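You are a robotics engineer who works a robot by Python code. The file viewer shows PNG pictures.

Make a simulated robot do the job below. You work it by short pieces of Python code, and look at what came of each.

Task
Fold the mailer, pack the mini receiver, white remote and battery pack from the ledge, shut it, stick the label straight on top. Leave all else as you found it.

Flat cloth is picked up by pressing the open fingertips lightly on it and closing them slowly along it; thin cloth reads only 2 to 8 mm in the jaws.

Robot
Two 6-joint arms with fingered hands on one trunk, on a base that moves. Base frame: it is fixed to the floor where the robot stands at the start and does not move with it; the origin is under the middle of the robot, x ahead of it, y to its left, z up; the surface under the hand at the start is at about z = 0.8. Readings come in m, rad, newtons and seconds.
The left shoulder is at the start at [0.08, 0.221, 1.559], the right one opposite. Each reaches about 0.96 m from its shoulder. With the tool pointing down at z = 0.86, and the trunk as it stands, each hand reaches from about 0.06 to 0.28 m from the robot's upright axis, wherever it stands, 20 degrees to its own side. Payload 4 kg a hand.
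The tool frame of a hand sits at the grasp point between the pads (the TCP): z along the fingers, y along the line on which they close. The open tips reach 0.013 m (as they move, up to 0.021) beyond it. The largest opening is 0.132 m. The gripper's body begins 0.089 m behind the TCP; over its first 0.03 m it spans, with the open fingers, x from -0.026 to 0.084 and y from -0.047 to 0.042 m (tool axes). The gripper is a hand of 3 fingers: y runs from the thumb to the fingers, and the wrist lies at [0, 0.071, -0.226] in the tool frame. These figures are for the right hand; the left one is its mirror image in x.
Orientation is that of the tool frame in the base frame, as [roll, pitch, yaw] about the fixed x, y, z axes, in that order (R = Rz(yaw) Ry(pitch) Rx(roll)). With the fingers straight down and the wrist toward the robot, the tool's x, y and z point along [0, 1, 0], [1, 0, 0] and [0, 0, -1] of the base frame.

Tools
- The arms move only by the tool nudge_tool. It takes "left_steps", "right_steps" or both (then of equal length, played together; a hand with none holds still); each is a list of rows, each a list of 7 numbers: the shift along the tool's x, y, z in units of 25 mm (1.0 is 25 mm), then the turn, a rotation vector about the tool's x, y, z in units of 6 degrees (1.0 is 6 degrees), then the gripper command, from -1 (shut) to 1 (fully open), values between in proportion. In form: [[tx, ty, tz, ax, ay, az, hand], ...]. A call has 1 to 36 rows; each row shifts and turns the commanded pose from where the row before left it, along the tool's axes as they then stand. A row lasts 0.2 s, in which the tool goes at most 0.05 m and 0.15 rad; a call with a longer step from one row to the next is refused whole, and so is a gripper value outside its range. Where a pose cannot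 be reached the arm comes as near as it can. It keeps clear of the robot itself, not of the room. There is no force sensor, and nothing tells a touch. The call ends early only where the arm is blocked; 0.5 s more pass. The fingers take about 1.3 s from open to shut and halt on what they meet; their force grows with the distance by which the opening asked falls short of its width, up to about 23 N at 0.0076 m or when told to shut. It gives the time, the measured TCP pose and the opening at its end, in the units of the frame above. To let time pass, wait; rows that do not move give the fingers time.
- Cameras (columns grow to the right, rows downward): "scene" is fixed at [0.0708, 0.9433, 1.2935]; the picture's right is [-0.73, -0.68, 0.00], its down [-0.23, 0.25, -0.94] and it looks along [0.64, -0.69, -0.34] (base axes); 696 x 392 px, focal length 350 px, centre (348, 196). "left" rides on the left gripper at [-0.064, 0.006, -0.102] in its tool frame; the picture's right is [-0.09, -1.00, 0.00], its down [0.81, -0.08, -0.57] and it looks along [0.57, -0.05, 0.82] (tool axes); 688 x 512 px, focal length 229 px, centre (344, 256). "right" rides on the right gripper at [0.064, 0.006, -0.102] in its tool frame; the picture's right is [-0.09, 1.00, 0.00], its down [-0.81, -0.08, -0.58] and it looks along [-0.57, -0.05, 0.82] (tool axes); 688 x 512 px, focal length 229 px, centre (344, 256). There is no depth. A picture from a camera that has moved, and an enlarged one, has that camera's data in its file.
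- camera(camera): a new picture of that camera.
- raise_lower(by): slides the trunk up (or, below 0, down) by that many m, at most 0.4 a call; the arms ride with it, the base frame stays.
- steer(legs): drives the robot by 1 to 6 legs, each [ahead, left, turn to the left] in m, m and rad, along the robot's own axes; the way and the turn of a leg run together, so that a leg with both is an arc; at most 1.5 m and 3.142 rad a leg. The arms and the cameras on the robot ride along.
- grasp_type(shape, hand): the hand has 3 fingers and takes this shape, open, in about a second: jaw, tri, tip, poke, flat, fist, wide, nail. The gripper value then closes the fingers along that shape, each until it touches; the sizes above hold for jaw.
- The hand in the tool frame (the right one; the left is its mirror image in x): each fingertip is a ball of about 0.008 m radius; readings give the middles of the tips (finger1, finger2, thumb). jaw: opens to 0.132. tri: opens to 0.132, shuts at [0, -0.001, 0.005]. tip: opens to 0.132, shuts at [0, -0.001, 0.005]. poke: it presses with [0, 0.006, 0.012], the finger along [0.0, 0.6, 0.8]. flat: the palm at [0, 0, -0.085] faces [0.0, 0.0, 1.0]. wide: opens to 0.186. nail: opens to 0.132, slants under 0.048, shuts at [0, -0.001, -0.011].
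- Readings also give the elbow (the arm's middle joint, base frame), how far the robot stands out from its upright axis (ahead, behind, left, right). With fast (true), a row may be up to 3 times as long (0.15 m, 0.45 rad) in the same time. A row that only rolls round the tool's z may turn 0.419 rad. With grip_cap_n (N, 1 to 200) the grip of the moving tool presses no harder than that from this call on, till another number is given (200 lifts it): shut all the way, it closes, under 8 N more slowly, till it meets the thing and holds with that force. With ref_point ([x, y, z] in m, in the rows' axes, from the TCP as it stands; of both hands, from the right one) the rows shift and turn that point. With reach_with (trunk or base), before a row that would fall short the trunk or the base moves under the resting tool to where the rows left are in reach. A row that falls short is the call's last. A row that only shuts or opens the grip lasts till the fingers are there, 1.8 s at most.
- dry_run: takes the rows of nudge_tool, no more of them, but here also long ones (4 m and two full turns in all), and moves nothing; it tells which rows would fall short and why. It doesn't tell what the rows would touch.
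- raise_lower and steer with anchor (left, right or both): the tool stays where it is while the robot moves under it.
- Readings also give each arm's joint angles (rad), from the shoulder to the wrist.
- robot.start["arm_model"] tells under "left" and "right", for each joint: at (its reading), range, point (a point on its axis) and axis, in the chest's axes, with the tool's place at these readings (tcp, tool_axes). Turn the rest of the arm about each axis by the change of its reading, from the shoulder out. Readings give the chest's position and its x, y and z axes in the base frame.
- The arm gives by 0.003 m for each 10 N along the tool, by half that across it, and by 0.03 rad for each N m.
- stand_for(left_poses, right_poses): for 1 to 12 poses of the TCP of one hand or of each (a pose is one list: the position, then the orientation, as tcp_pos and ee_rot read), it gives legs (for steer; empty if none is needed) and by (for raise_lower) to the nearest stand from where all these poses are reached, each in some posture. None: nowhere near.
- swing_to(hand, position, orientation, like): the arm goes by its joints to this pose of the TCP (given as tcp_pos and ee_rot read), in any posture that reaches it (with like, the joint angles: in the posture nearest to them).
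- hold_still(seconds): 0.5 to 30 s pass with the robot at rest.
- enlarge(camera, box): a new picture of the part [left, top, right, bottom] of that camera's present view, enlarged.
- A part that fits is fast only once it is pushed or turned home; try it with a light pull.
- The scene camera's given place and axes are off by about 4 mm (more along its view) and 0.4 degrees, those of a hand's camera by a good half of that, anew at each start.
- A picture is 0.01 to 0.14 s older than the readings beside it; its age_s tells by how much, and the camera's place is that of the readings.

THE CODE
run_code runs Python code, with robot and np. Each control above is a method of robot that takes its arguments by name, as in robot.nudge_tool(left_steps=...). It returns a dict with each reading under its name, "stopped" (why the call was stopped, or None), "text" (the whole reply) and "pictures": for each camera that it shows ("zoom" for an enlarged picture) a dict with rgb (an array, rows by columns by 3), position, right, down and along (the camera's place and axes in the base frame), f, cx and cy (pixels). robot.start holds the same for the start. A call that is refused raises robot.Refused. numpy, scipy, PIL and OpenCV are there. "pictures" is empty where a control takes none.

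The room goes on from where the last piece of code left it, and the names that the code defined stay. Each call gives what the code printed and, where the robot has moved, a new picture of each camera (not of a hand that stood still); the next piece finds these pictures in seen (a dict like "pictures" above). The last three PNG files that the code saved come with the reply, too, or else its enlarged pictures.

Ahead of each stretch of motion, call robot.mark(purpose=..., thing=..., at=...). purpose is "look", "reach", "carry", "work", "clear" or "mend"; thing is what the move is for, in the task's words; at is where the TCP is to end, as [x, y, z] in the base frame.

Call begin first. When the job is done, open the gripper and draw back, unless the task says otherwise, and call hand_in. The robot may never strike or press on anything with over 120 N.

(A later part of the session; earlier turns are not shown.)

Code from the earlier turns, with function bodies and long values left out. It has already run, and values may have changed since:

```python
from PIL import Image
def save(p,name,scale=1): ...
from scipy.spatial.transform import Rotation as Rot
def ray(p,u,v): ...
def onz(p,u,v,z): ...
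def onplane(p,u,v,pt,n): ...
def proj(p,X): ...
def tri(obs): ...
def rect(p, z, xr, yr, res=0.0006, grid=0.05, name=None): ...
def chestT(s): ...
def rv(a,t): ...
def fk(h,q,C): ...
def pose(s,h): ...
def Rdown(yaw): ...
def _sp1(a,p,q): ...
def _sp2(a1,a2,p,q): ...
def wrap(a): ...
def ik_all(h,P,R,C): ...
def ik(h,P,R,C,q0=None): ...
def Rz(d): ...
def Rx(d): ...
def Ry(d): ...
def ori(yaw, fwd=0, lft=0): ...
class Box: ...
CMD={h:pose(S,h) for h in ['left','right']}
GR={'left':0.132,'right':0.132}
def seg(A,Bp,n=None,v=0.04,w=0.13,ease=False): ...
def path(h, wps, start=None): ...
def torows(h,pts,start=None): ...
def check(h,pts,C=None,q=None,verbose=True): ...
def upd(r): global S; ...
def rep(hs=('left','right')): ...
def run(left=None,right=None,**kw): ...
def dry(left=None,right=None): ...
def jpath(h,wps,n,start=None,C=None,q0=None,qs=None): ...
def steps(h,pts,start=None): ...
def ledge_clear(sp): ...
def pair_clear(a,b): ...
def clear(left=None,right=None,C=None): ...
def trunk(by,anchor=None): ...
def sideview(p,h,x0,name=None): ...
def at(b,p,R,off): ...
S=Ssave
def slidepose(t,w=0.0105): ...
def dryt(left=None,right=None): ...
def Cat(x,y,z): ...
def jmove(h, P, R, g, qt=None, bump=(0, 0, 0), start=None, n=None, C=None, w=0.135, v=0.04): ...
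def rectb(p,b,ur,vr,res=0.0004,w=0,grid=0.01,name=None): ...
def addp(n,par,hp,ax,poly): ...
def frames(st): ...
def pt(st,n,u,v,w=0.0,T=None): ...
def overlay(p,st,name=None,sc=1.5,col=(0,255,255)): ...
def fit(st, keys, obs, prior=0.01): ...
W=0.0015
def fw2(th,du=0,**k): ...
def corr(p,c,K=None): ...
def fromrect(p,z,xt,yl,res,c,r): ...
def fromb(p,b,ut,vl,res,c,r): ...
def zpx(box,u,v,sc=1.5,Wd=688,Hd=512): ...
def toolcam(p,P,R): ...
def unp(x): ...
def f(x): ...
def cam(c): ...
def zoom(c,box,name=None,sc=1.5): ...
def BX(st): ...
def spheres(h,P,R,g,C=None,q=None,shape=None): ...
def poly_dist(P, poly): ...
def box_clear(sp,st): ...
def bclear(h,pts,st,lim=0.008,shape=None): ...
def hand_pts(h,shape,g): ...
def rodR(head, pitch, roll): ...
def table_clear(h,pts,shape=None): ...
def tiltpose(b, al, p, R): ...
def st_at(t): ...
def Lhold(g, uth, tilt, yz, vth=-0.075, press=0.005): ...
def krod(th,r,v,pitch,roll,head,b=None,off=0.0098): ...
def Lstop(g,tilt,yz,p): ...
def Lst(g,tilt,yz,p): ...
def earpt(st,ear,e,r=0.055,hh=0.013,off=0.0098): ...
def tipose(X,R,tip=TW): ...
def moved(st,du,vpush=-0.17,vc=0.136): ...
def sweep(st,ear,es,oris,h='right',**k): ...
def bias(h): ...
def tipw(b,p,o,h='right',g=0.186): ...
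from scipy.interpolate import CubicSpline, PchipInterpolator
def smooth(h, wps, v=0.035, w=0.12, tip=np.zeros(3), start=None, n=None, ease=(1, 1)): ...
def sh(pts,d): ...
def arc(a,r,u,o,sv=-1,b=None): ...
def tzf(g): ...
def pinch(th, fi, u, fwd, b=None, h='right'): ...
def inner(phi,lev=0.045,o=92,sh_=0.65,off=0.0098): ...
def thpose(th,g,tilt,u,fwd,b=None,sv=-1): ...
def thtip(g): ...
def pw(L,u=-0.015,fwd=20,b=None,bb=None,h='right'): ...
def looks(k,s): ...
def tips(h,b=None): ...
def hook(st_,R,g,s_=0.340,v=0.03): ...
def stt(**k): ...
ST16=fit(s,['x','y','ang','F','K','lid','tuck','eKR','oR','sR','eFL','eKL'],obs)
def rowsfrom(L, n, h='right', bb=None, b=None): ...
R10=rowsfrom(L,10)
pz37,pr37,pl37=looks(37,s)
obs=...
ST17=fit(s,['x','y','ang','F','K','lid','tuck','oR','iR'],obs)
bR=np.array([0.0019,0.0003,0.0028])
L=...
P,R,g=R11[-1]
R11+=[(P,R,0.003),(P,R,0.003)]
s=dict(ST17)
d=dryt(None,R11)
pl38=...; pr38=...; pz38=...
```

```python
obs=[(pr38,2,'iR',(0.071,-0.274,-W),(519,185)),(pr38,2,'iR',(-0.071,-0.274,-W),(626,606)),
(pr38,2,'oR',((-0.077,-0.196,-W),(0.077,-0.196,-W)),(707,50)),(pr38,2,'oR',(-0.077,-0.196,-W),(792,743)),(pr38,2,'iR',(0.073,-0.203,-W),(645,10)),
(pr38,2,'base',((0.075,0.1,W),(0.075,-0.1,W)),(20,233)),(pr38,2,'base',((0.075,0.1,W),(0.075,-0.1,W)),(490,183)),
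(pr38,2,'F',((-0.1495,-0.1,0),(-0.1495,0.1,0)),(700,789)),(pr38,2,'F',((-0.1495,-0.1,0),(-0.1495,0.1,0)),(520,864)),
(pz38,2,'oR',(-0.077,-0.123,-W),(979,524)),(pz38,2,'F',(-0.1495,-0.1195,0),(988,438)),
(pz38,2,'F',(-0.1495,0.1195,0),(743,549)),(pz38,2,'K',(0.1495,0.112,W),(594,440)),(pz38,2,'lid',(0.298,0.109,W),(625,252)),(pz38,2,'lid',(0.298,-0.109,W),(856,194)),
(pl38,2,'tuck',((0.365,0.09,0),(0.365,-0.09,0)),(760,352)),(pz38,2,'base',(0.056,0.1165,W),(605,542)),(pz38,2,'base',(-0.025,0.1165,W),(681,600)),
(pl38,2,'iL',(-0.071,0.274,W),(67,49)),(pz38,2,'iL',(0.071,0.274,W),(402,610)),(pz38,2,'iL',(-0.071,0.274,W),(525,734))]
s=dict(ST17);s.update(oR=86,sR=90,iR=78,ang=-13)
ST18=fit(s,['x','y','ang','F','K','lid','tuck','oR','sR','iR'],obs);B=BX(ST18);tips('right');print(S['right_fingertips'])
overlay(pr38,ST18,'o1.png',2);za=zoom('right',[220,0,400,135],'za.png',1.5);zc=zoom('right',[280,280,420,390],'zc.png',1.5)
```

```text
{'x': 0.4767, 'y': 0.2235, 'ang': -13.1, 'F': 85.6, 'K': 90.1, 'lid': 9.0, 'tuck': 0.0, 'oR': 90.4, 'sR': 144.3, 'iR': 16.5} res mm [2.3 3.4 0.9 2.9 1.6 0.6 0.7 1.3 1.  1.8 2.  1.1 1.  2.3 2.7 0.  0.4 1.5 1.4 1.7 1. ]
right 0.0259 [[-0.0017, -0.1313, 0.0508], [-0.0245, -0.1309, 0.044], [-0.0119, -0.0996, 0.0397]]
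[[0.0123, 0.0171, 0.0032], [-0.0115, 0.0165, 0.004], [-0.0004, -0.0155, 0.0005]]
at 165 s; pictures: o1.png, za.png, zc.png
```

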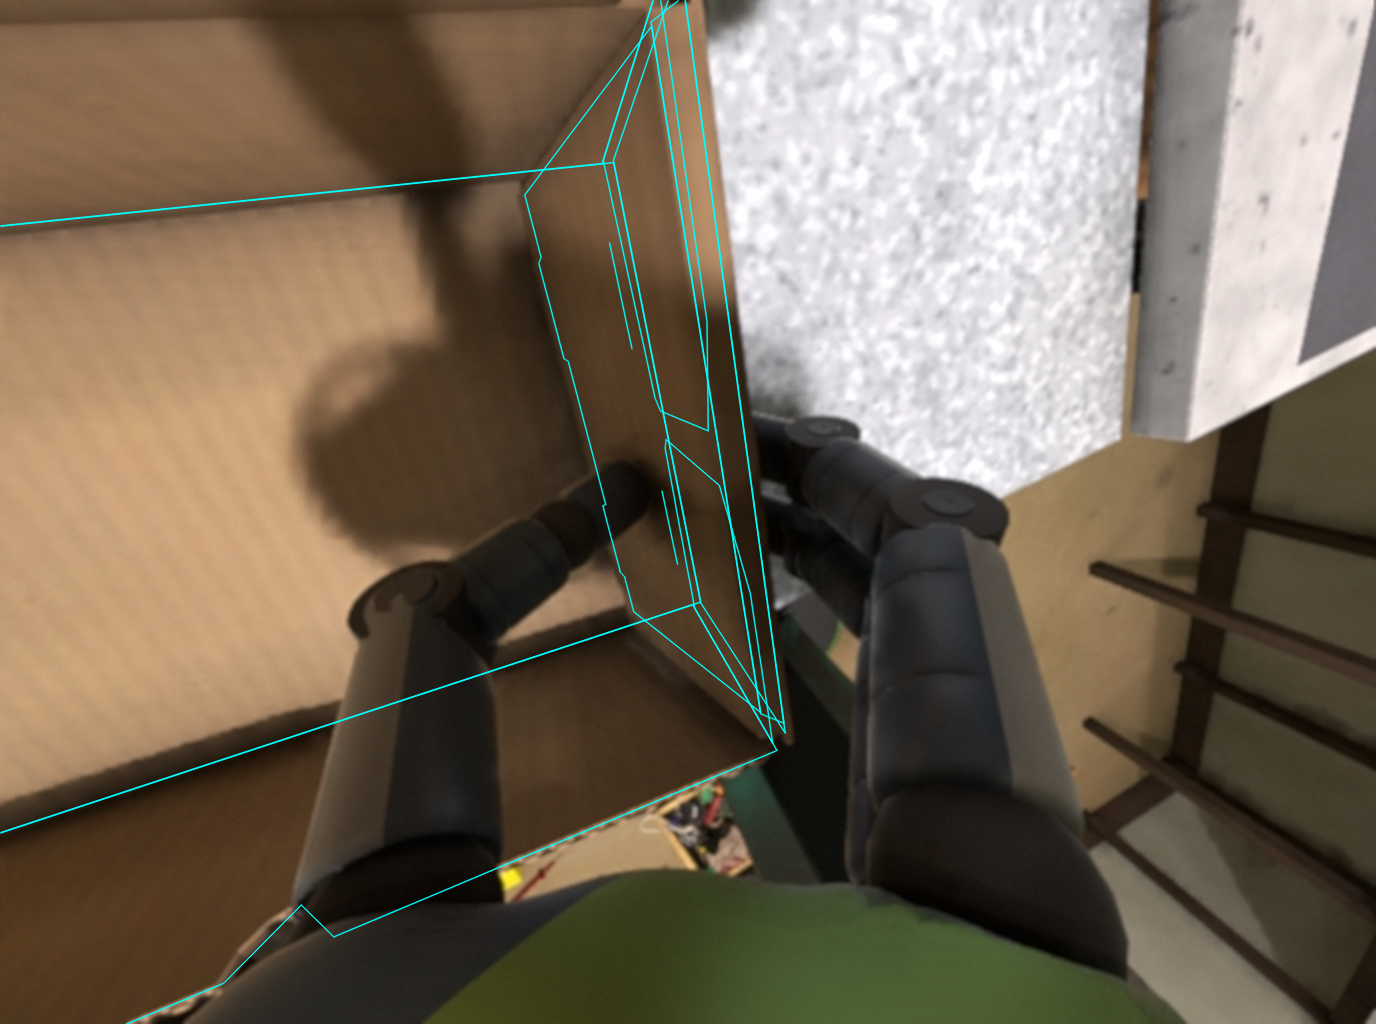

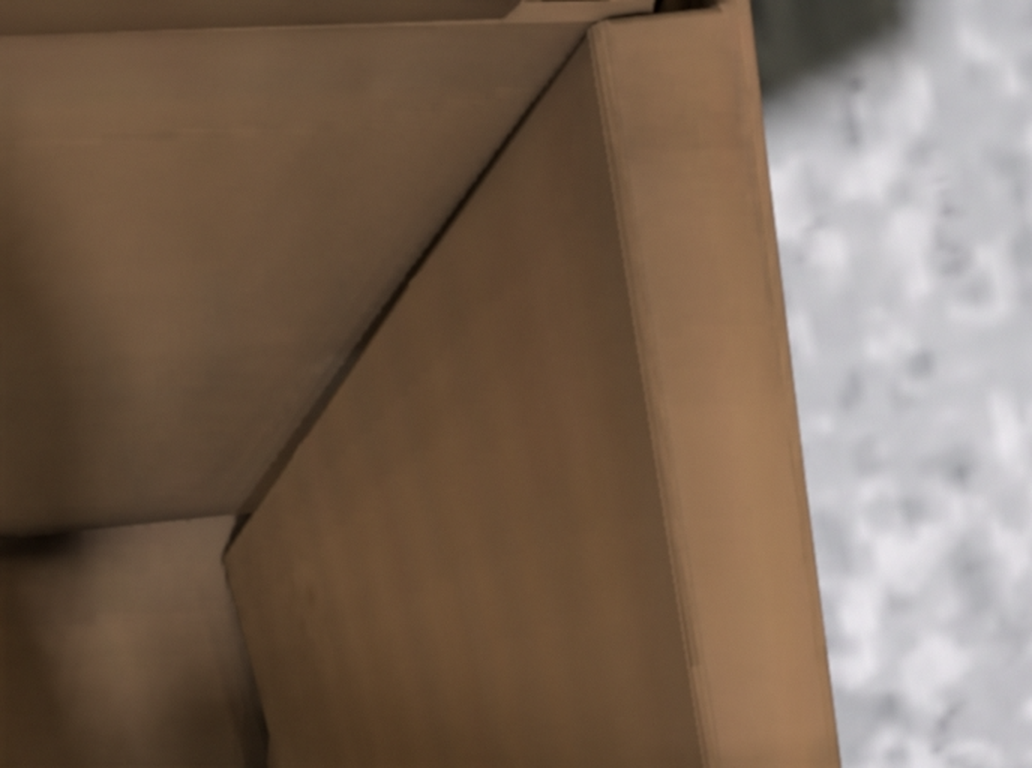

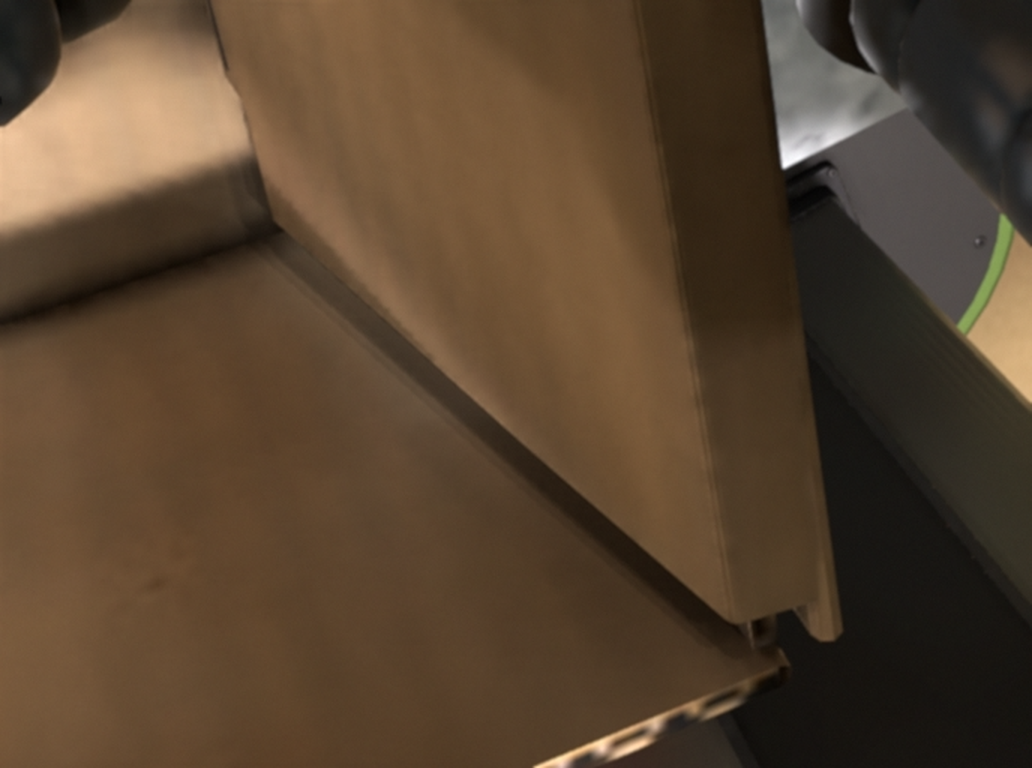

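```python
ST18.update(sR=105,iR=55,oR=89)
ub=Rz(ST18['ang'])@np.array([1,0,0.]);PL,RL=CMD['left']
for yaw,uu,vv,fw in [(120,-0.008,0.055,0),(128,0.0,0.055,0),(128,0,0.07,0),(122,-0.008,0.065,4)]:
    Ph,Rh=B.pose((uu,vv,0.013),ori(yaw,fw));q,m=ik('left',Ph,Rh,chestT(S));sp=spheres('left',Ph,Rh,0.132,q=q)
    print(yaw,round(m,2),{n:round(d*1000) for n,(d,k) in box_clear(sp,ST18).items() if d<0.02},round(pair_clear(sp,spheres('right',*CMD['right'],0.02))*1000))
Ph,Rh=B.pose((-0.002,0.062,0.013),ori(127,0))
wp=[(PL+0.004*ub+[0,0,0.036],RL,0.07),(PL-0.05*ub+[0,0,0.036],RL,0.07),(B.p(-0.05,0.062,0.20),Rz(ST18['ang'])@ori(142,16),0.09),(B.p(-0.022,0.062,0.105),Rz(ST18['ang'])@ori(130,5),0.122),(B.p(-0.004,0.062,0.05),Rh,0.132),(Ph+[0,0,0.004],Rh,0.132)]
L4=smooth('left',wp,v=0.033);L4+=seg(L4[-1],(Ph-[0,0,0.007],Rh,0.132),n=2)
check('left',L4);bclear('left',L4[1:],ST18,lim=0.015);clear(L4);print([round(p[2],3) for p in L4]);print(dryt(L4))
```

```text
120 0.36 {'base': 0, 'F': 12, 'lid': -3, 'eFL': 13, 'dL': 4, 'oL': 0} 49
128 0.45 {'base': 0, 'F': 12, 'lid': -5, 'eFL': 14, 'dL': -2, 'oL': 0} 54
128 0.43 {'base': 0, 'F': 12, 'lid': -5, 'eFL': 12, 'dL': -5, 'oL': 0} 67
122 0.41 {'base': -3, 'F': 10, 'lid': 6, 'eFL': 10, 'dL': 6, 'oL': -3} 56
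left rows 15 min margin 0.16 at 3 max dq 0.12 q end [ 0.14  0.13  0.    1.65  0.67 -1.56  1.92]
left near: {'base': '-7mm row13 sph16', 'F': '5mm row8 sph24', 'lid': '-7mm row10 sph4', 'tuck': '7mm row0 sph25', 'eFL': '7mm row8 sph24', 'dL': '-6mm row10 sph4', 'oL': '-7mm row13 sph7'}
clear ledgeL,ledgeR,pair,zL,zR [0.181 0.271 0.053 0.77  0.795] at [ 0  0  8 14  0]
[0.07, 0.07, 0.07, 0.074, 0.081, 0.088, 0.097, 0.107, 0.117, 0.125, 0.13, 0.132, 0.132, 0.132, 0.132]
every row is in reach
at 165 s; pictures: scene
```

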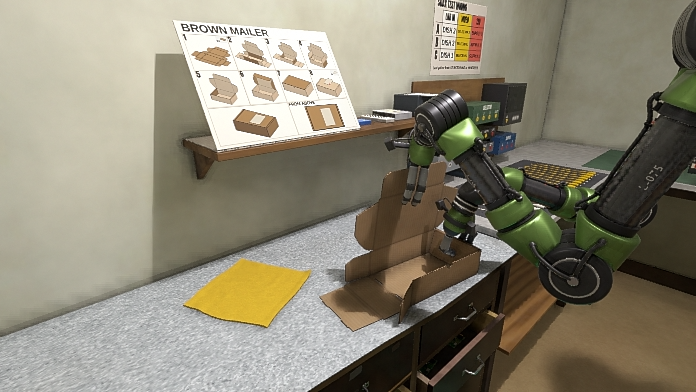

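```python
Ph,Rh=B.pose((-0.004,0.062,0.0135),ori(124,0)@Ry(-6))
wp=[(PL+0.006*ub+[0,0,0.036],RL,0.07),(PL-0.05*ub+[0,0,0.036],RL,0.07),(B.p(-0.05,0.062,0.20),Rz(ST18['ang'])@ori(142,20),0.09),(B.p(-0.018,0.062,0.105),Rz(ST18['ang'])@ori(128,5)@Ry(-6),0.122),(B.p(-0.004,0.062,0.05),Rh,0.132),(Ph+[0,0,0.004],Rh,0.132)]
L4=smooth('left',wp,v=0.033);L4+=seg(L4[-1],(Ph-[0,0,0.0075],Rh,0.132),n=2)
check('left',L4);bclear('left',L4[1:],ST18,lim=0.015);clear(L4)
robot.mark(purpose='reach',thing='mailer floor (hold it down)',at=Ph.tolist())
run(L4)
PR,RR=CMD['right'];ax=Rz(ST18['ang'])
R12=seg((PR,RR,0.0),(PR+[0.001,0.003,0.0075],RR,0.0),n=3)
robot.mark(purpose='work',thing='mailer: press right inner wall out against the ears',at=R12[-1][0].tolist())
run(None,R12)
pz39,pr39,pl39=looks(39,ST18);tips('right')
```

```text
left rows 15 min margin 0.16 at 3 max dq 0.12 q end [ 0.14  0.07  0.    1.72  0.65 -1.52  1.82]
left near: {'base': '-8mm row13 sph16', 'F': '11mm row8 sph24', 'lid': '1mm row9 sph4', 'tuck': '9mm row1 sph25', 'eFL': '12mm row8 sph24', 'dL': '4mm row9 sph4', 'oL': '-6mm row13 sph7'}
clear ledgeL,ledgeR,pair,zL,zR [0.18  0.271 0.047 0.769 0.795] at [ 0  0 12 14  0]
left P [0.4875 0.2821 0.7903] err mm [ 0.6 -2.6  7.3] rot deg [ 0.4 -0.3  0.1] w 0.1317
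right P [0.4376 0.113  0.8229] err mm [ 1.5 -1.2  0.6] rot deg [ 0.3  0.2 -0.6] w 0.0201
right 0.0201 [[-0.0021, -0.1304, 0.0508], [-0.0253, -0.13, 0.0439], [-0.011, -0.1045, 0.0403]]
at 171 s; pictures: scene, right, left, z39.png, r39.png, l39.png
```

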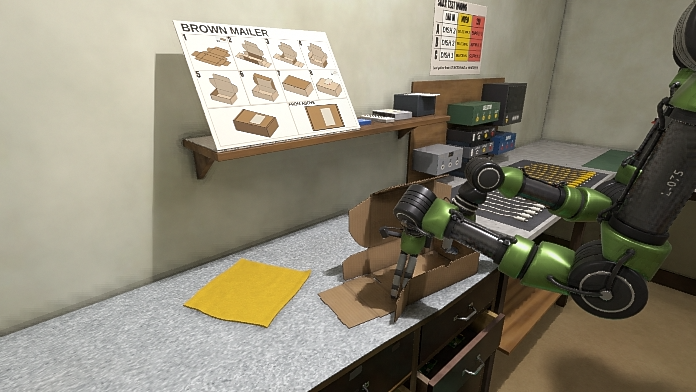

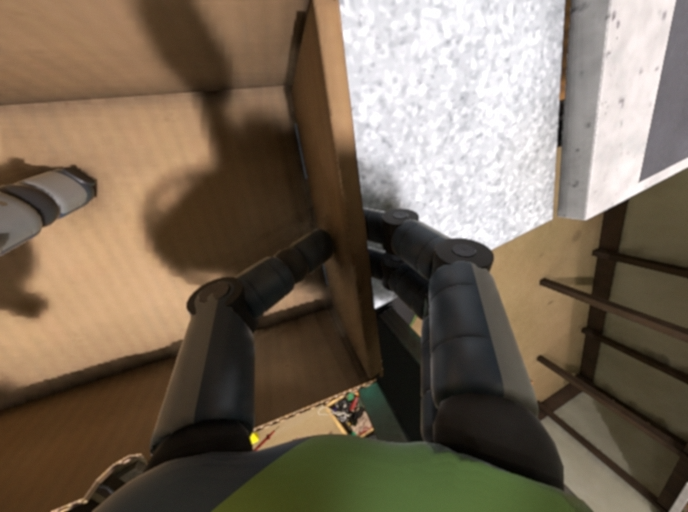

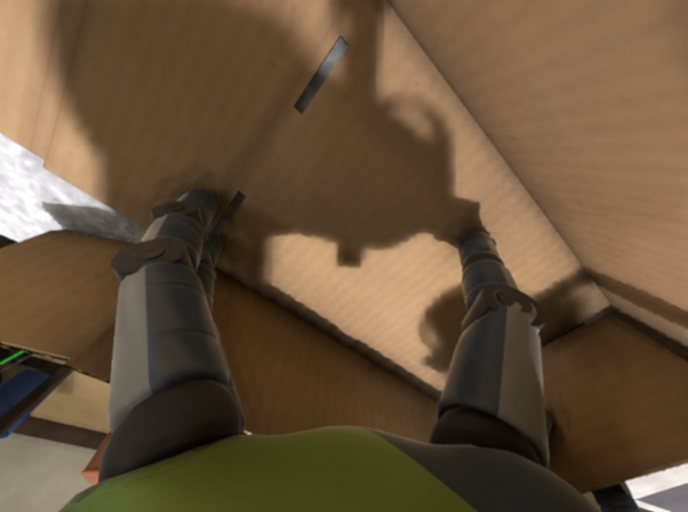

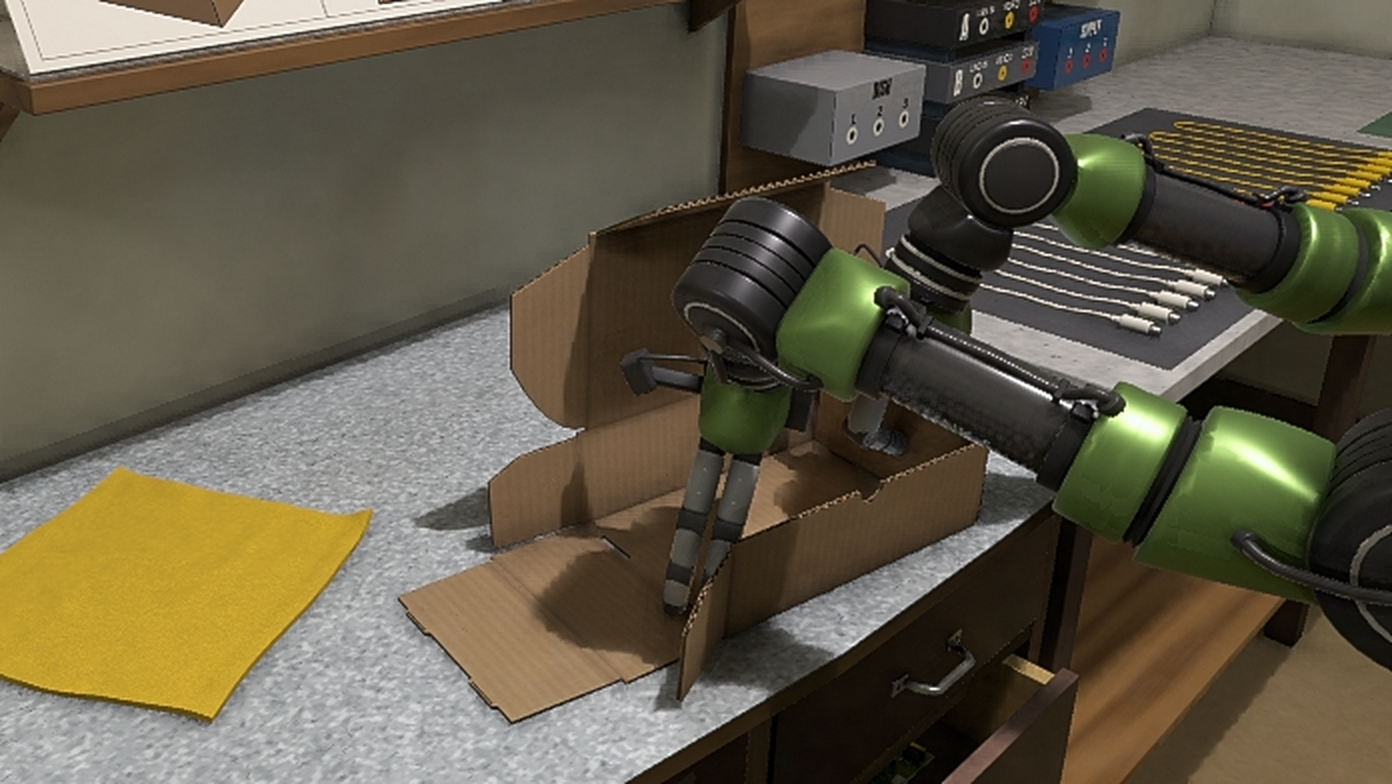

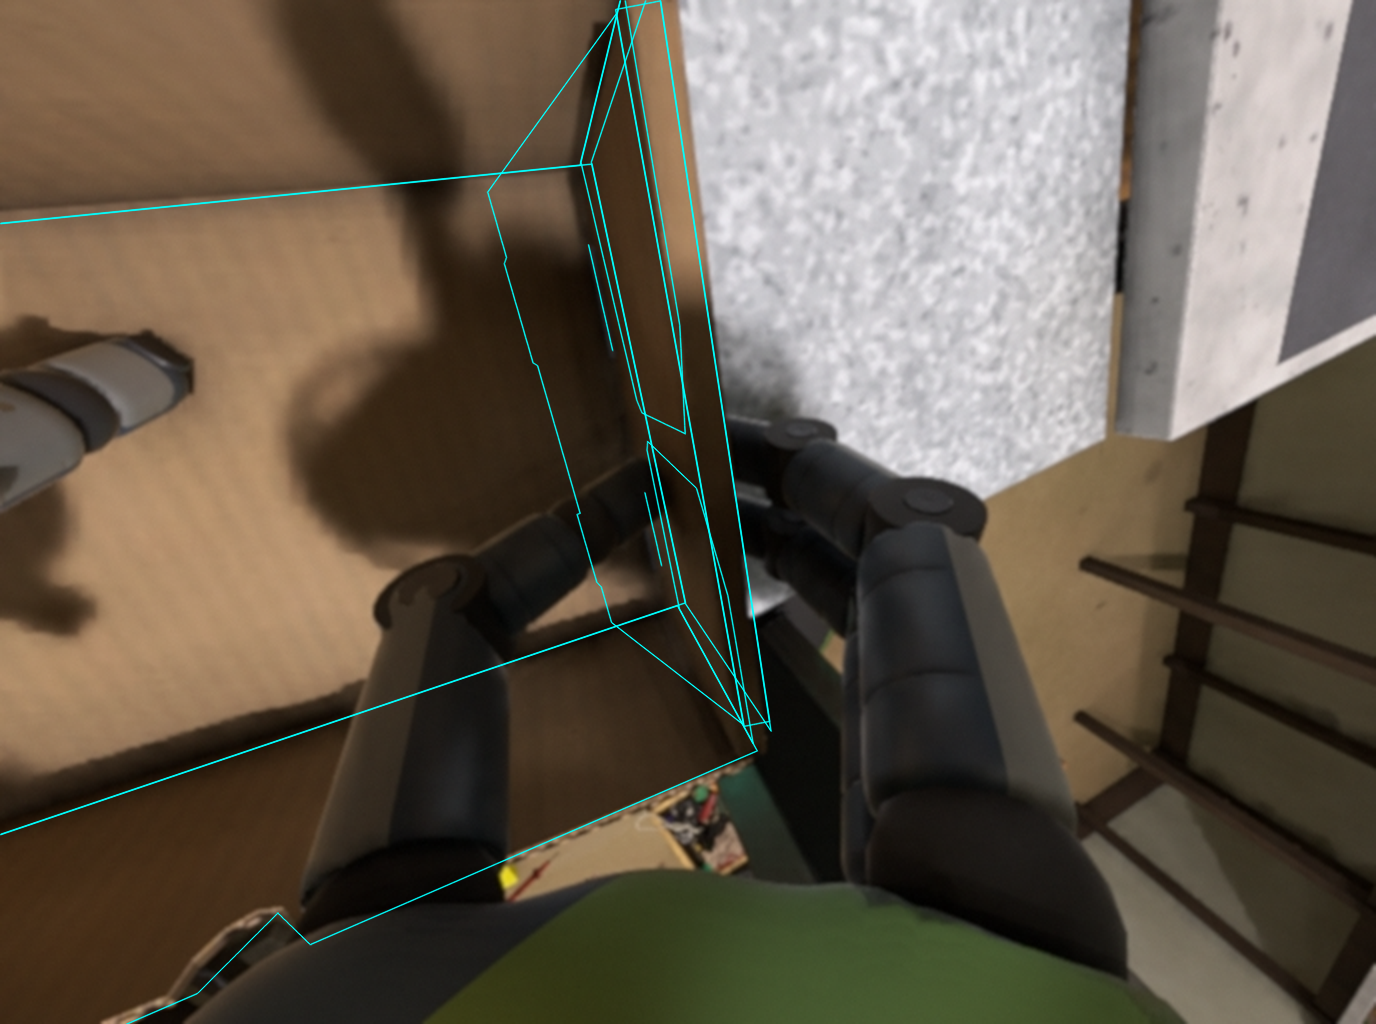

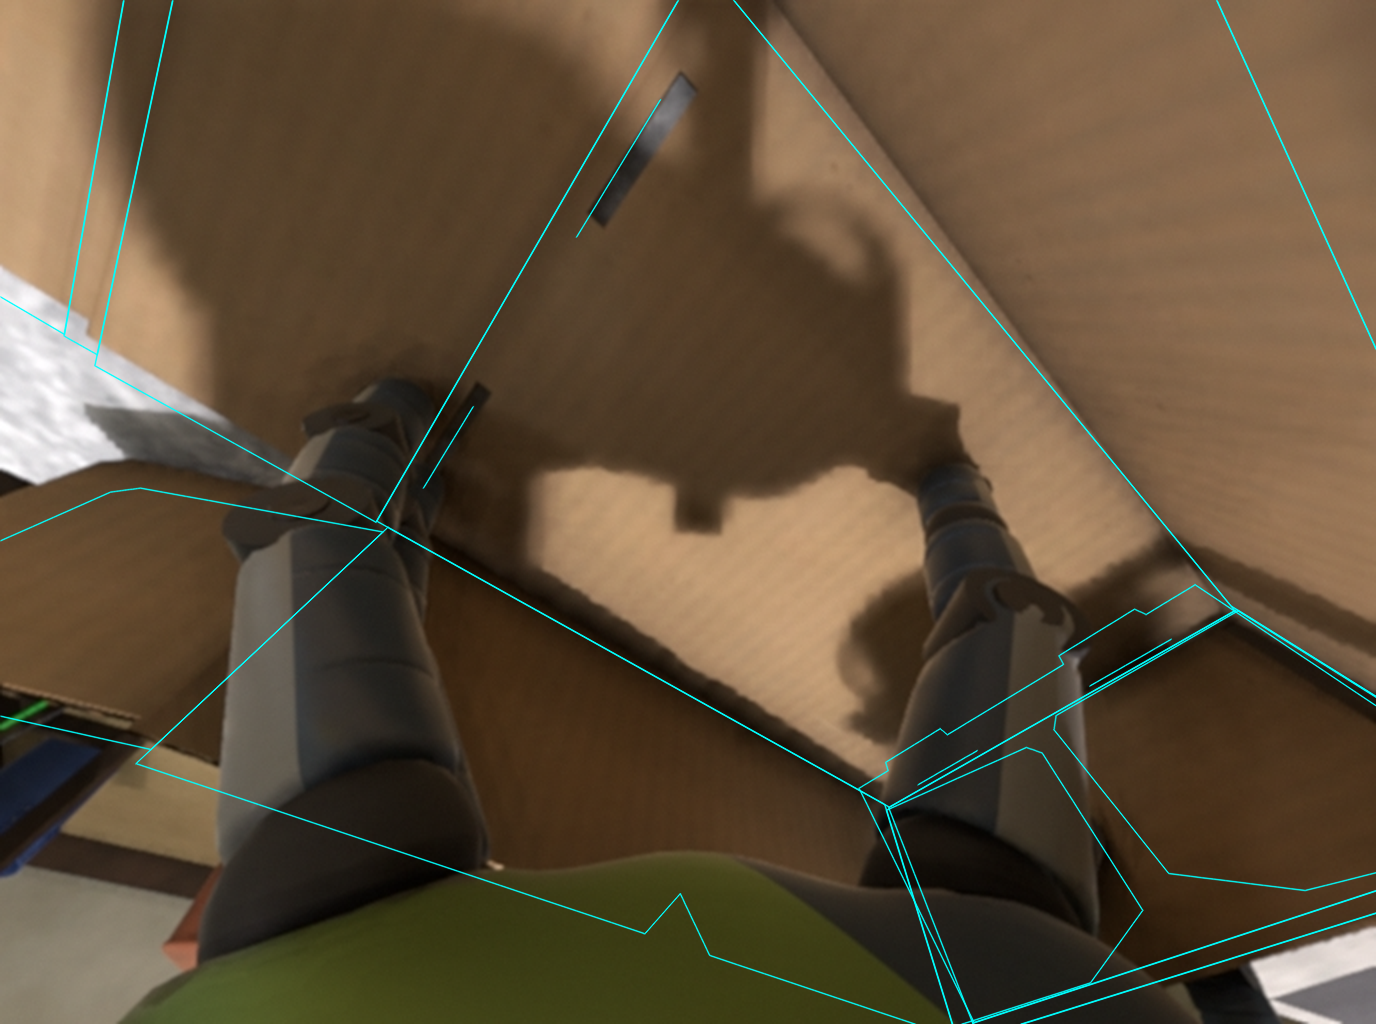

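```python
za=zoom('right',[260,60,380,200],'za.png',1.5);zb=zoom('left',[520,280,640,370],'zb.png',1.5);zc=zoom('right',[290,230,400,390],'zc.png',1.5)
from PIL import ImageEnhance
for z,n in ((za,'za.png'),(zb,'zb.png'),(zc,'zc.png')):
    a=np.asarray(z['rgb']).astype(float);a=(np.clip(a/140,0,1)**0.6*255).astype('uint8');Image.fromarray(a).resize((int(a.shape[1]*1.5),int(a.shape[0]*1.5)),Image.LANCZOS).save(n)
```

```text
at 171 s; pictures: za.png, zb.png, zc.png
```

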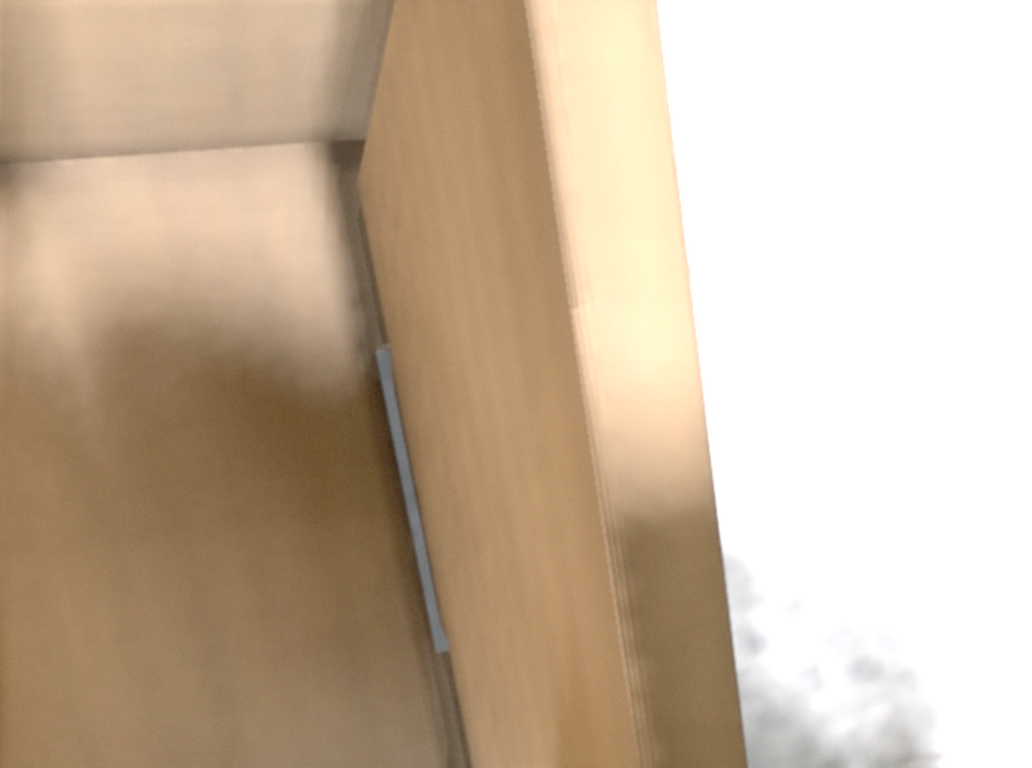

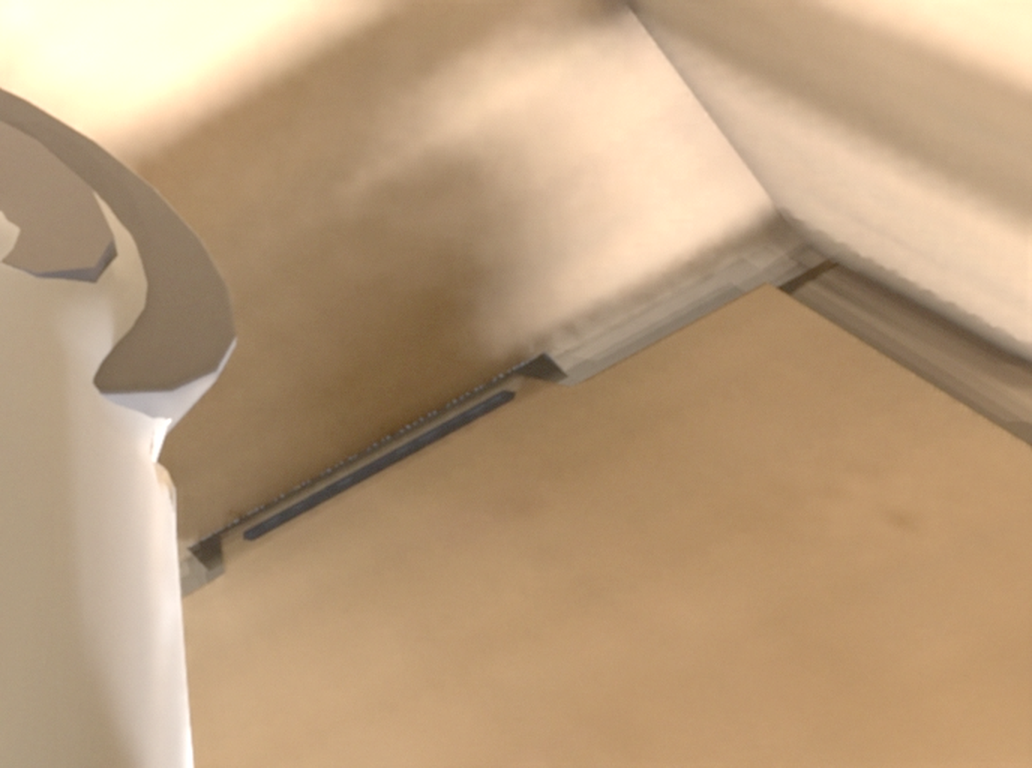

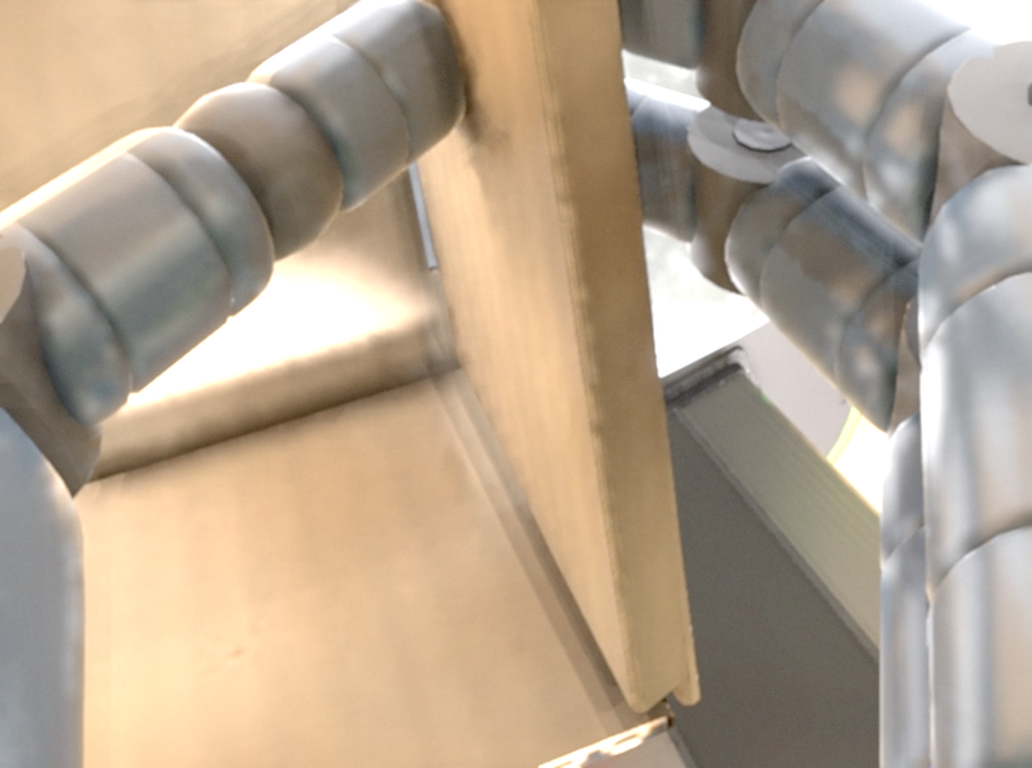

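```python
obs=[(pr39,2,'oR',((-0.077,-0.196,-W),(0.077,-0.196,-W)),(681,50)),(pr39,2,'oR',(-0.077,-0.196,-W),(766,742)),
(pr39,2,'base',((0.075,0.1,W),(0.075,-0.1,W)),(20,207)),(pr39,2,'base',((0.075,0.1,W),(0.075,-0.1,W)),(520,174)),
(pr39,2,'F',((-0.1495,-0.1,0),(-0.1495,0.1,0)),(700,785)),(pr39,2,'F',((-0.1495,-0.1,0),(-0.1495,0.1,0)),(520,856)),
(pz39,2,'oR',(-0.077,-0.123,-W),(978,521)),
(pz39,2,'F',(-0.1495,0.1195,0),(732,545)),(pz39,2,'K',(0.1495,0.112,W),(583,429)),(pz39,2,'lid',(0.298,0.109,W),(593,234)),(pz39,2,'lid',(0.298,-0.109,W),(828,182)),
(pz39,2,'tuck',((0.365,0.09,0),(0.365,-0.09,0)),(760,187)),(pz39,2,'tuck',(0.362,-0.1,0),(875,162)),(pz39,2,'eKL',(0.1315,0.192,W),(487,484)),(pz39,2,'dL',(0.27,0.1765,W),(511,295)),(pz39,2,'dR',(0.27,-0.1765,W),(885,202)),
(pl39,2,'base',(0.056,0.1165,W),(690,83)),(pl39,2,'base',(0.025,0.1165,W),(596,220)),(pl39,2,'base',(-0.025,0.1165,W),(483,388)),(pz39,2,'iL',(0.071,0.274,W),(398,599)),(pz39,2,'iL',(-0.071,0.274,W),(512,722))]
s=dict(ST18);s.update(oR=90,sR=70,iR=110,tuck=60,K=82)
ST19=fit(s,['x','y','ang','F','K','lid','tuck','oR','eKL','dL','dR'],obs);B=BX(ST19);tips('right');tips('left')
overlay(pz39,ST19,'o1.png',2)
bclear('left',[(*pose(S,'left'),0.132)],ST19,lim=0.03);bclear('right',[(*pose(S,'right'),0.01)],ST19,lim=0.03)
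for h in ('left','right'): print(h,[B.inv(x[:3]).round(3).tolist() for x in spheres(h,*pose(S,h),0.01 if h=='right' else 0.132)[[0,1,2,3,4,6,29,32,11,20]]])
```

```text
{'x': 0.479, 'y': 0.2222, 'ang': -15.0, 'F': 84.9, 'K': 81.3, 'lid': 9.9, 'tuck': 58.7, 'oR': 90.6, 'eKL': -4.4, 'dL': 0.9, 'dR': 0.8} res mm [0.2 1.  0.9 1.1 1.  0.4 2.  1.7 1.4 2.  2.3 0.  0.2 1.5 0.7 1.3 0.6 0.8 0.4 1.3 0.3]
right 0.0201 [[-0.0004, -0.1297, 0.0508], [-0.0236, -0.1301, 0.0439], [-0.0101, -0.1041, 0.0403]]
left 0.1318 [[-0.0408, 0.1288, 0.0096], [-0.0613, 0.1172, 0.0076], [0.0366, 0.0018, 0.0087]]
left near: {'base': '-1mm row0 sph16', 'F': '7mm row0 sph16', 'lid': '30mm row0 sph4', 'eFL': '8mm row0 sph16', 'oL': '-1mm row0 sph24'}
right near: {'base': '25mm row0 sph33', 'eFR': '2mm row0 sph16', 'eKR': '5mm row0 sph7', 'oR': '-2mm row0 sph7', 'sR': '1mm row0 sph9', 'iR': '1mm row0 sph25'}
left [[-0.069, 0.104, 0.238], [-0.044, 0.078, 0.195], [-0.026, 0.065, 0.134], [-0.01, 0.043, 0.134], [0.034, 0.099, 0.134], [-0.05, 0.037, 0.143], [0.026, 0.009, 0.055], [0.001, 0.033, 0.104], [-0.036, 0.113, 0.059], [-0.055, 0.099, 0.056]]
right [[-0.069, -0.108, 0.276], [-0.057, -0.088, 0.225], [-0.041, -0.089, 0.162], [-0.04, -0.062, 0.153], [0.027, -0.082, 0.168], [-0.077, -0.077, 0.163], [-0.017, -0.064, 0.063], [-0.032, -0.059, 0.121], [-0.011, -0.144, 0.098], [-0.035, -0.144, 0.092]]
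at 171 s; pictures: o1.png
```

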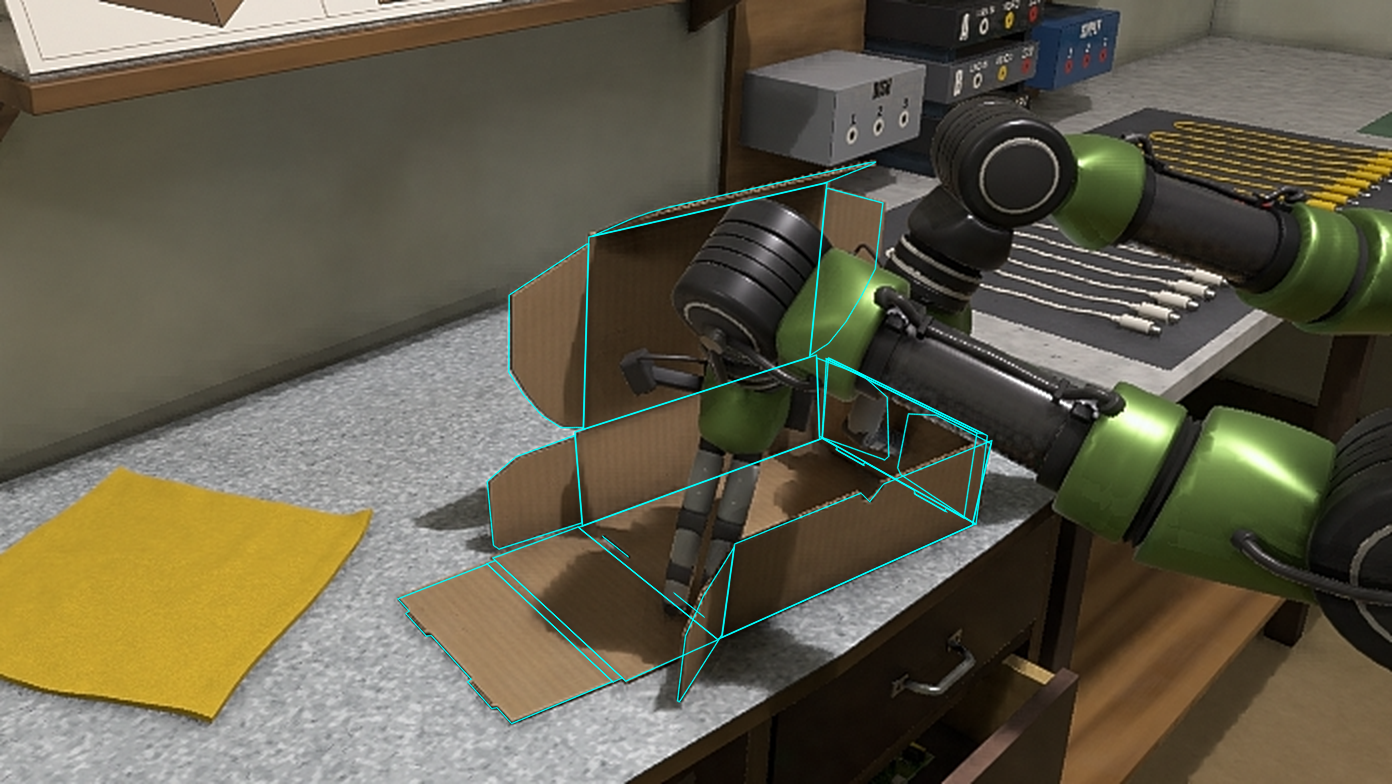

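```python
PR,RR=CMD['right'];Rb=Rz(ST19['ang']);piv=B.p(-0.012,-0.130,0.047);Q=Rb@Rx(-7)@Rb.T
print(B.inv(piv+Q@(B.p(-0.01,-0.1041,0.0403)-piv)))
R13=seg((PR,RR,0.0),(piv+Q@(PR-piv)-[0,0,0.008],Q@RR,0.0),n=5)
clear(None,R13);bclear('right',R13[-1:],ST19,lim=0.02)
robot.mark(purpose='work',thing='mailer: press right inner wall down, tabs into slots',at=R13[-1][0].tolist())
r=run(None,R13);print(r['text'][:200])
def bright(c,box,n,sc=1.5,top=140):
    z=zoom(c,box,n,sc);a=np.asarray(z['rgb']).astype(float);a=(np.clip(a/top,0,1)**0.6*255).astype('uint8');Image.fromarray(a).resize((int(a.shape[1]*sc),int(a.shape[0]*sc)),Image.LANCZOS).save(n);return z
za=bright('right',[240,40,380,200],'za.png');zb=bright('left',[520,280,640,370],'zb.png');pz40=zoom('scene',[290,130,510,345],'z40.png',2);tips('right')
```

```text
[-0.01   -0.1051  0.0372]
clear ledgeL,ledgeR,pair,zL,zR [0.257 0.267 0.032 0.769 0.793] at [0 0 4 0 4]
right near: {'base': '16mm row0 sph33', 'eFR': '-4mm row0 sph9', 'eKR': '1mm row0 sph7', 'oR': '-7mm row0 sph9', 'sR': '-3mm row0 sph10', 'iR': '-4mm row0 sph25'}
right P [0.4401 0.112  0.8199] err mm [ 4.1 -1.9  7.4] rot deg [ 0.3 -0.2 -0.5] w 0.0154
clock: 172.7
left_tcp_pos: [0.4879, 0.286, 0.7897]
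left_ee_rot: [3.134, 0.116, -2.775]
left_gripper_width: 0.1319
left_shape: jaw
left_fingertips: [[-0.0115, 0.0734, 0.0048], [0.0121, 0.0753, 0.0052],
right 0.0154 [[0.0023, -0.1294, 0.0494], [-0.0206, -0.13, 0.0425], [-0.0086, -0.1084, 0.0378]]
at 173 s; pictures: scene, right, za.png, zb.png, z40.png
```

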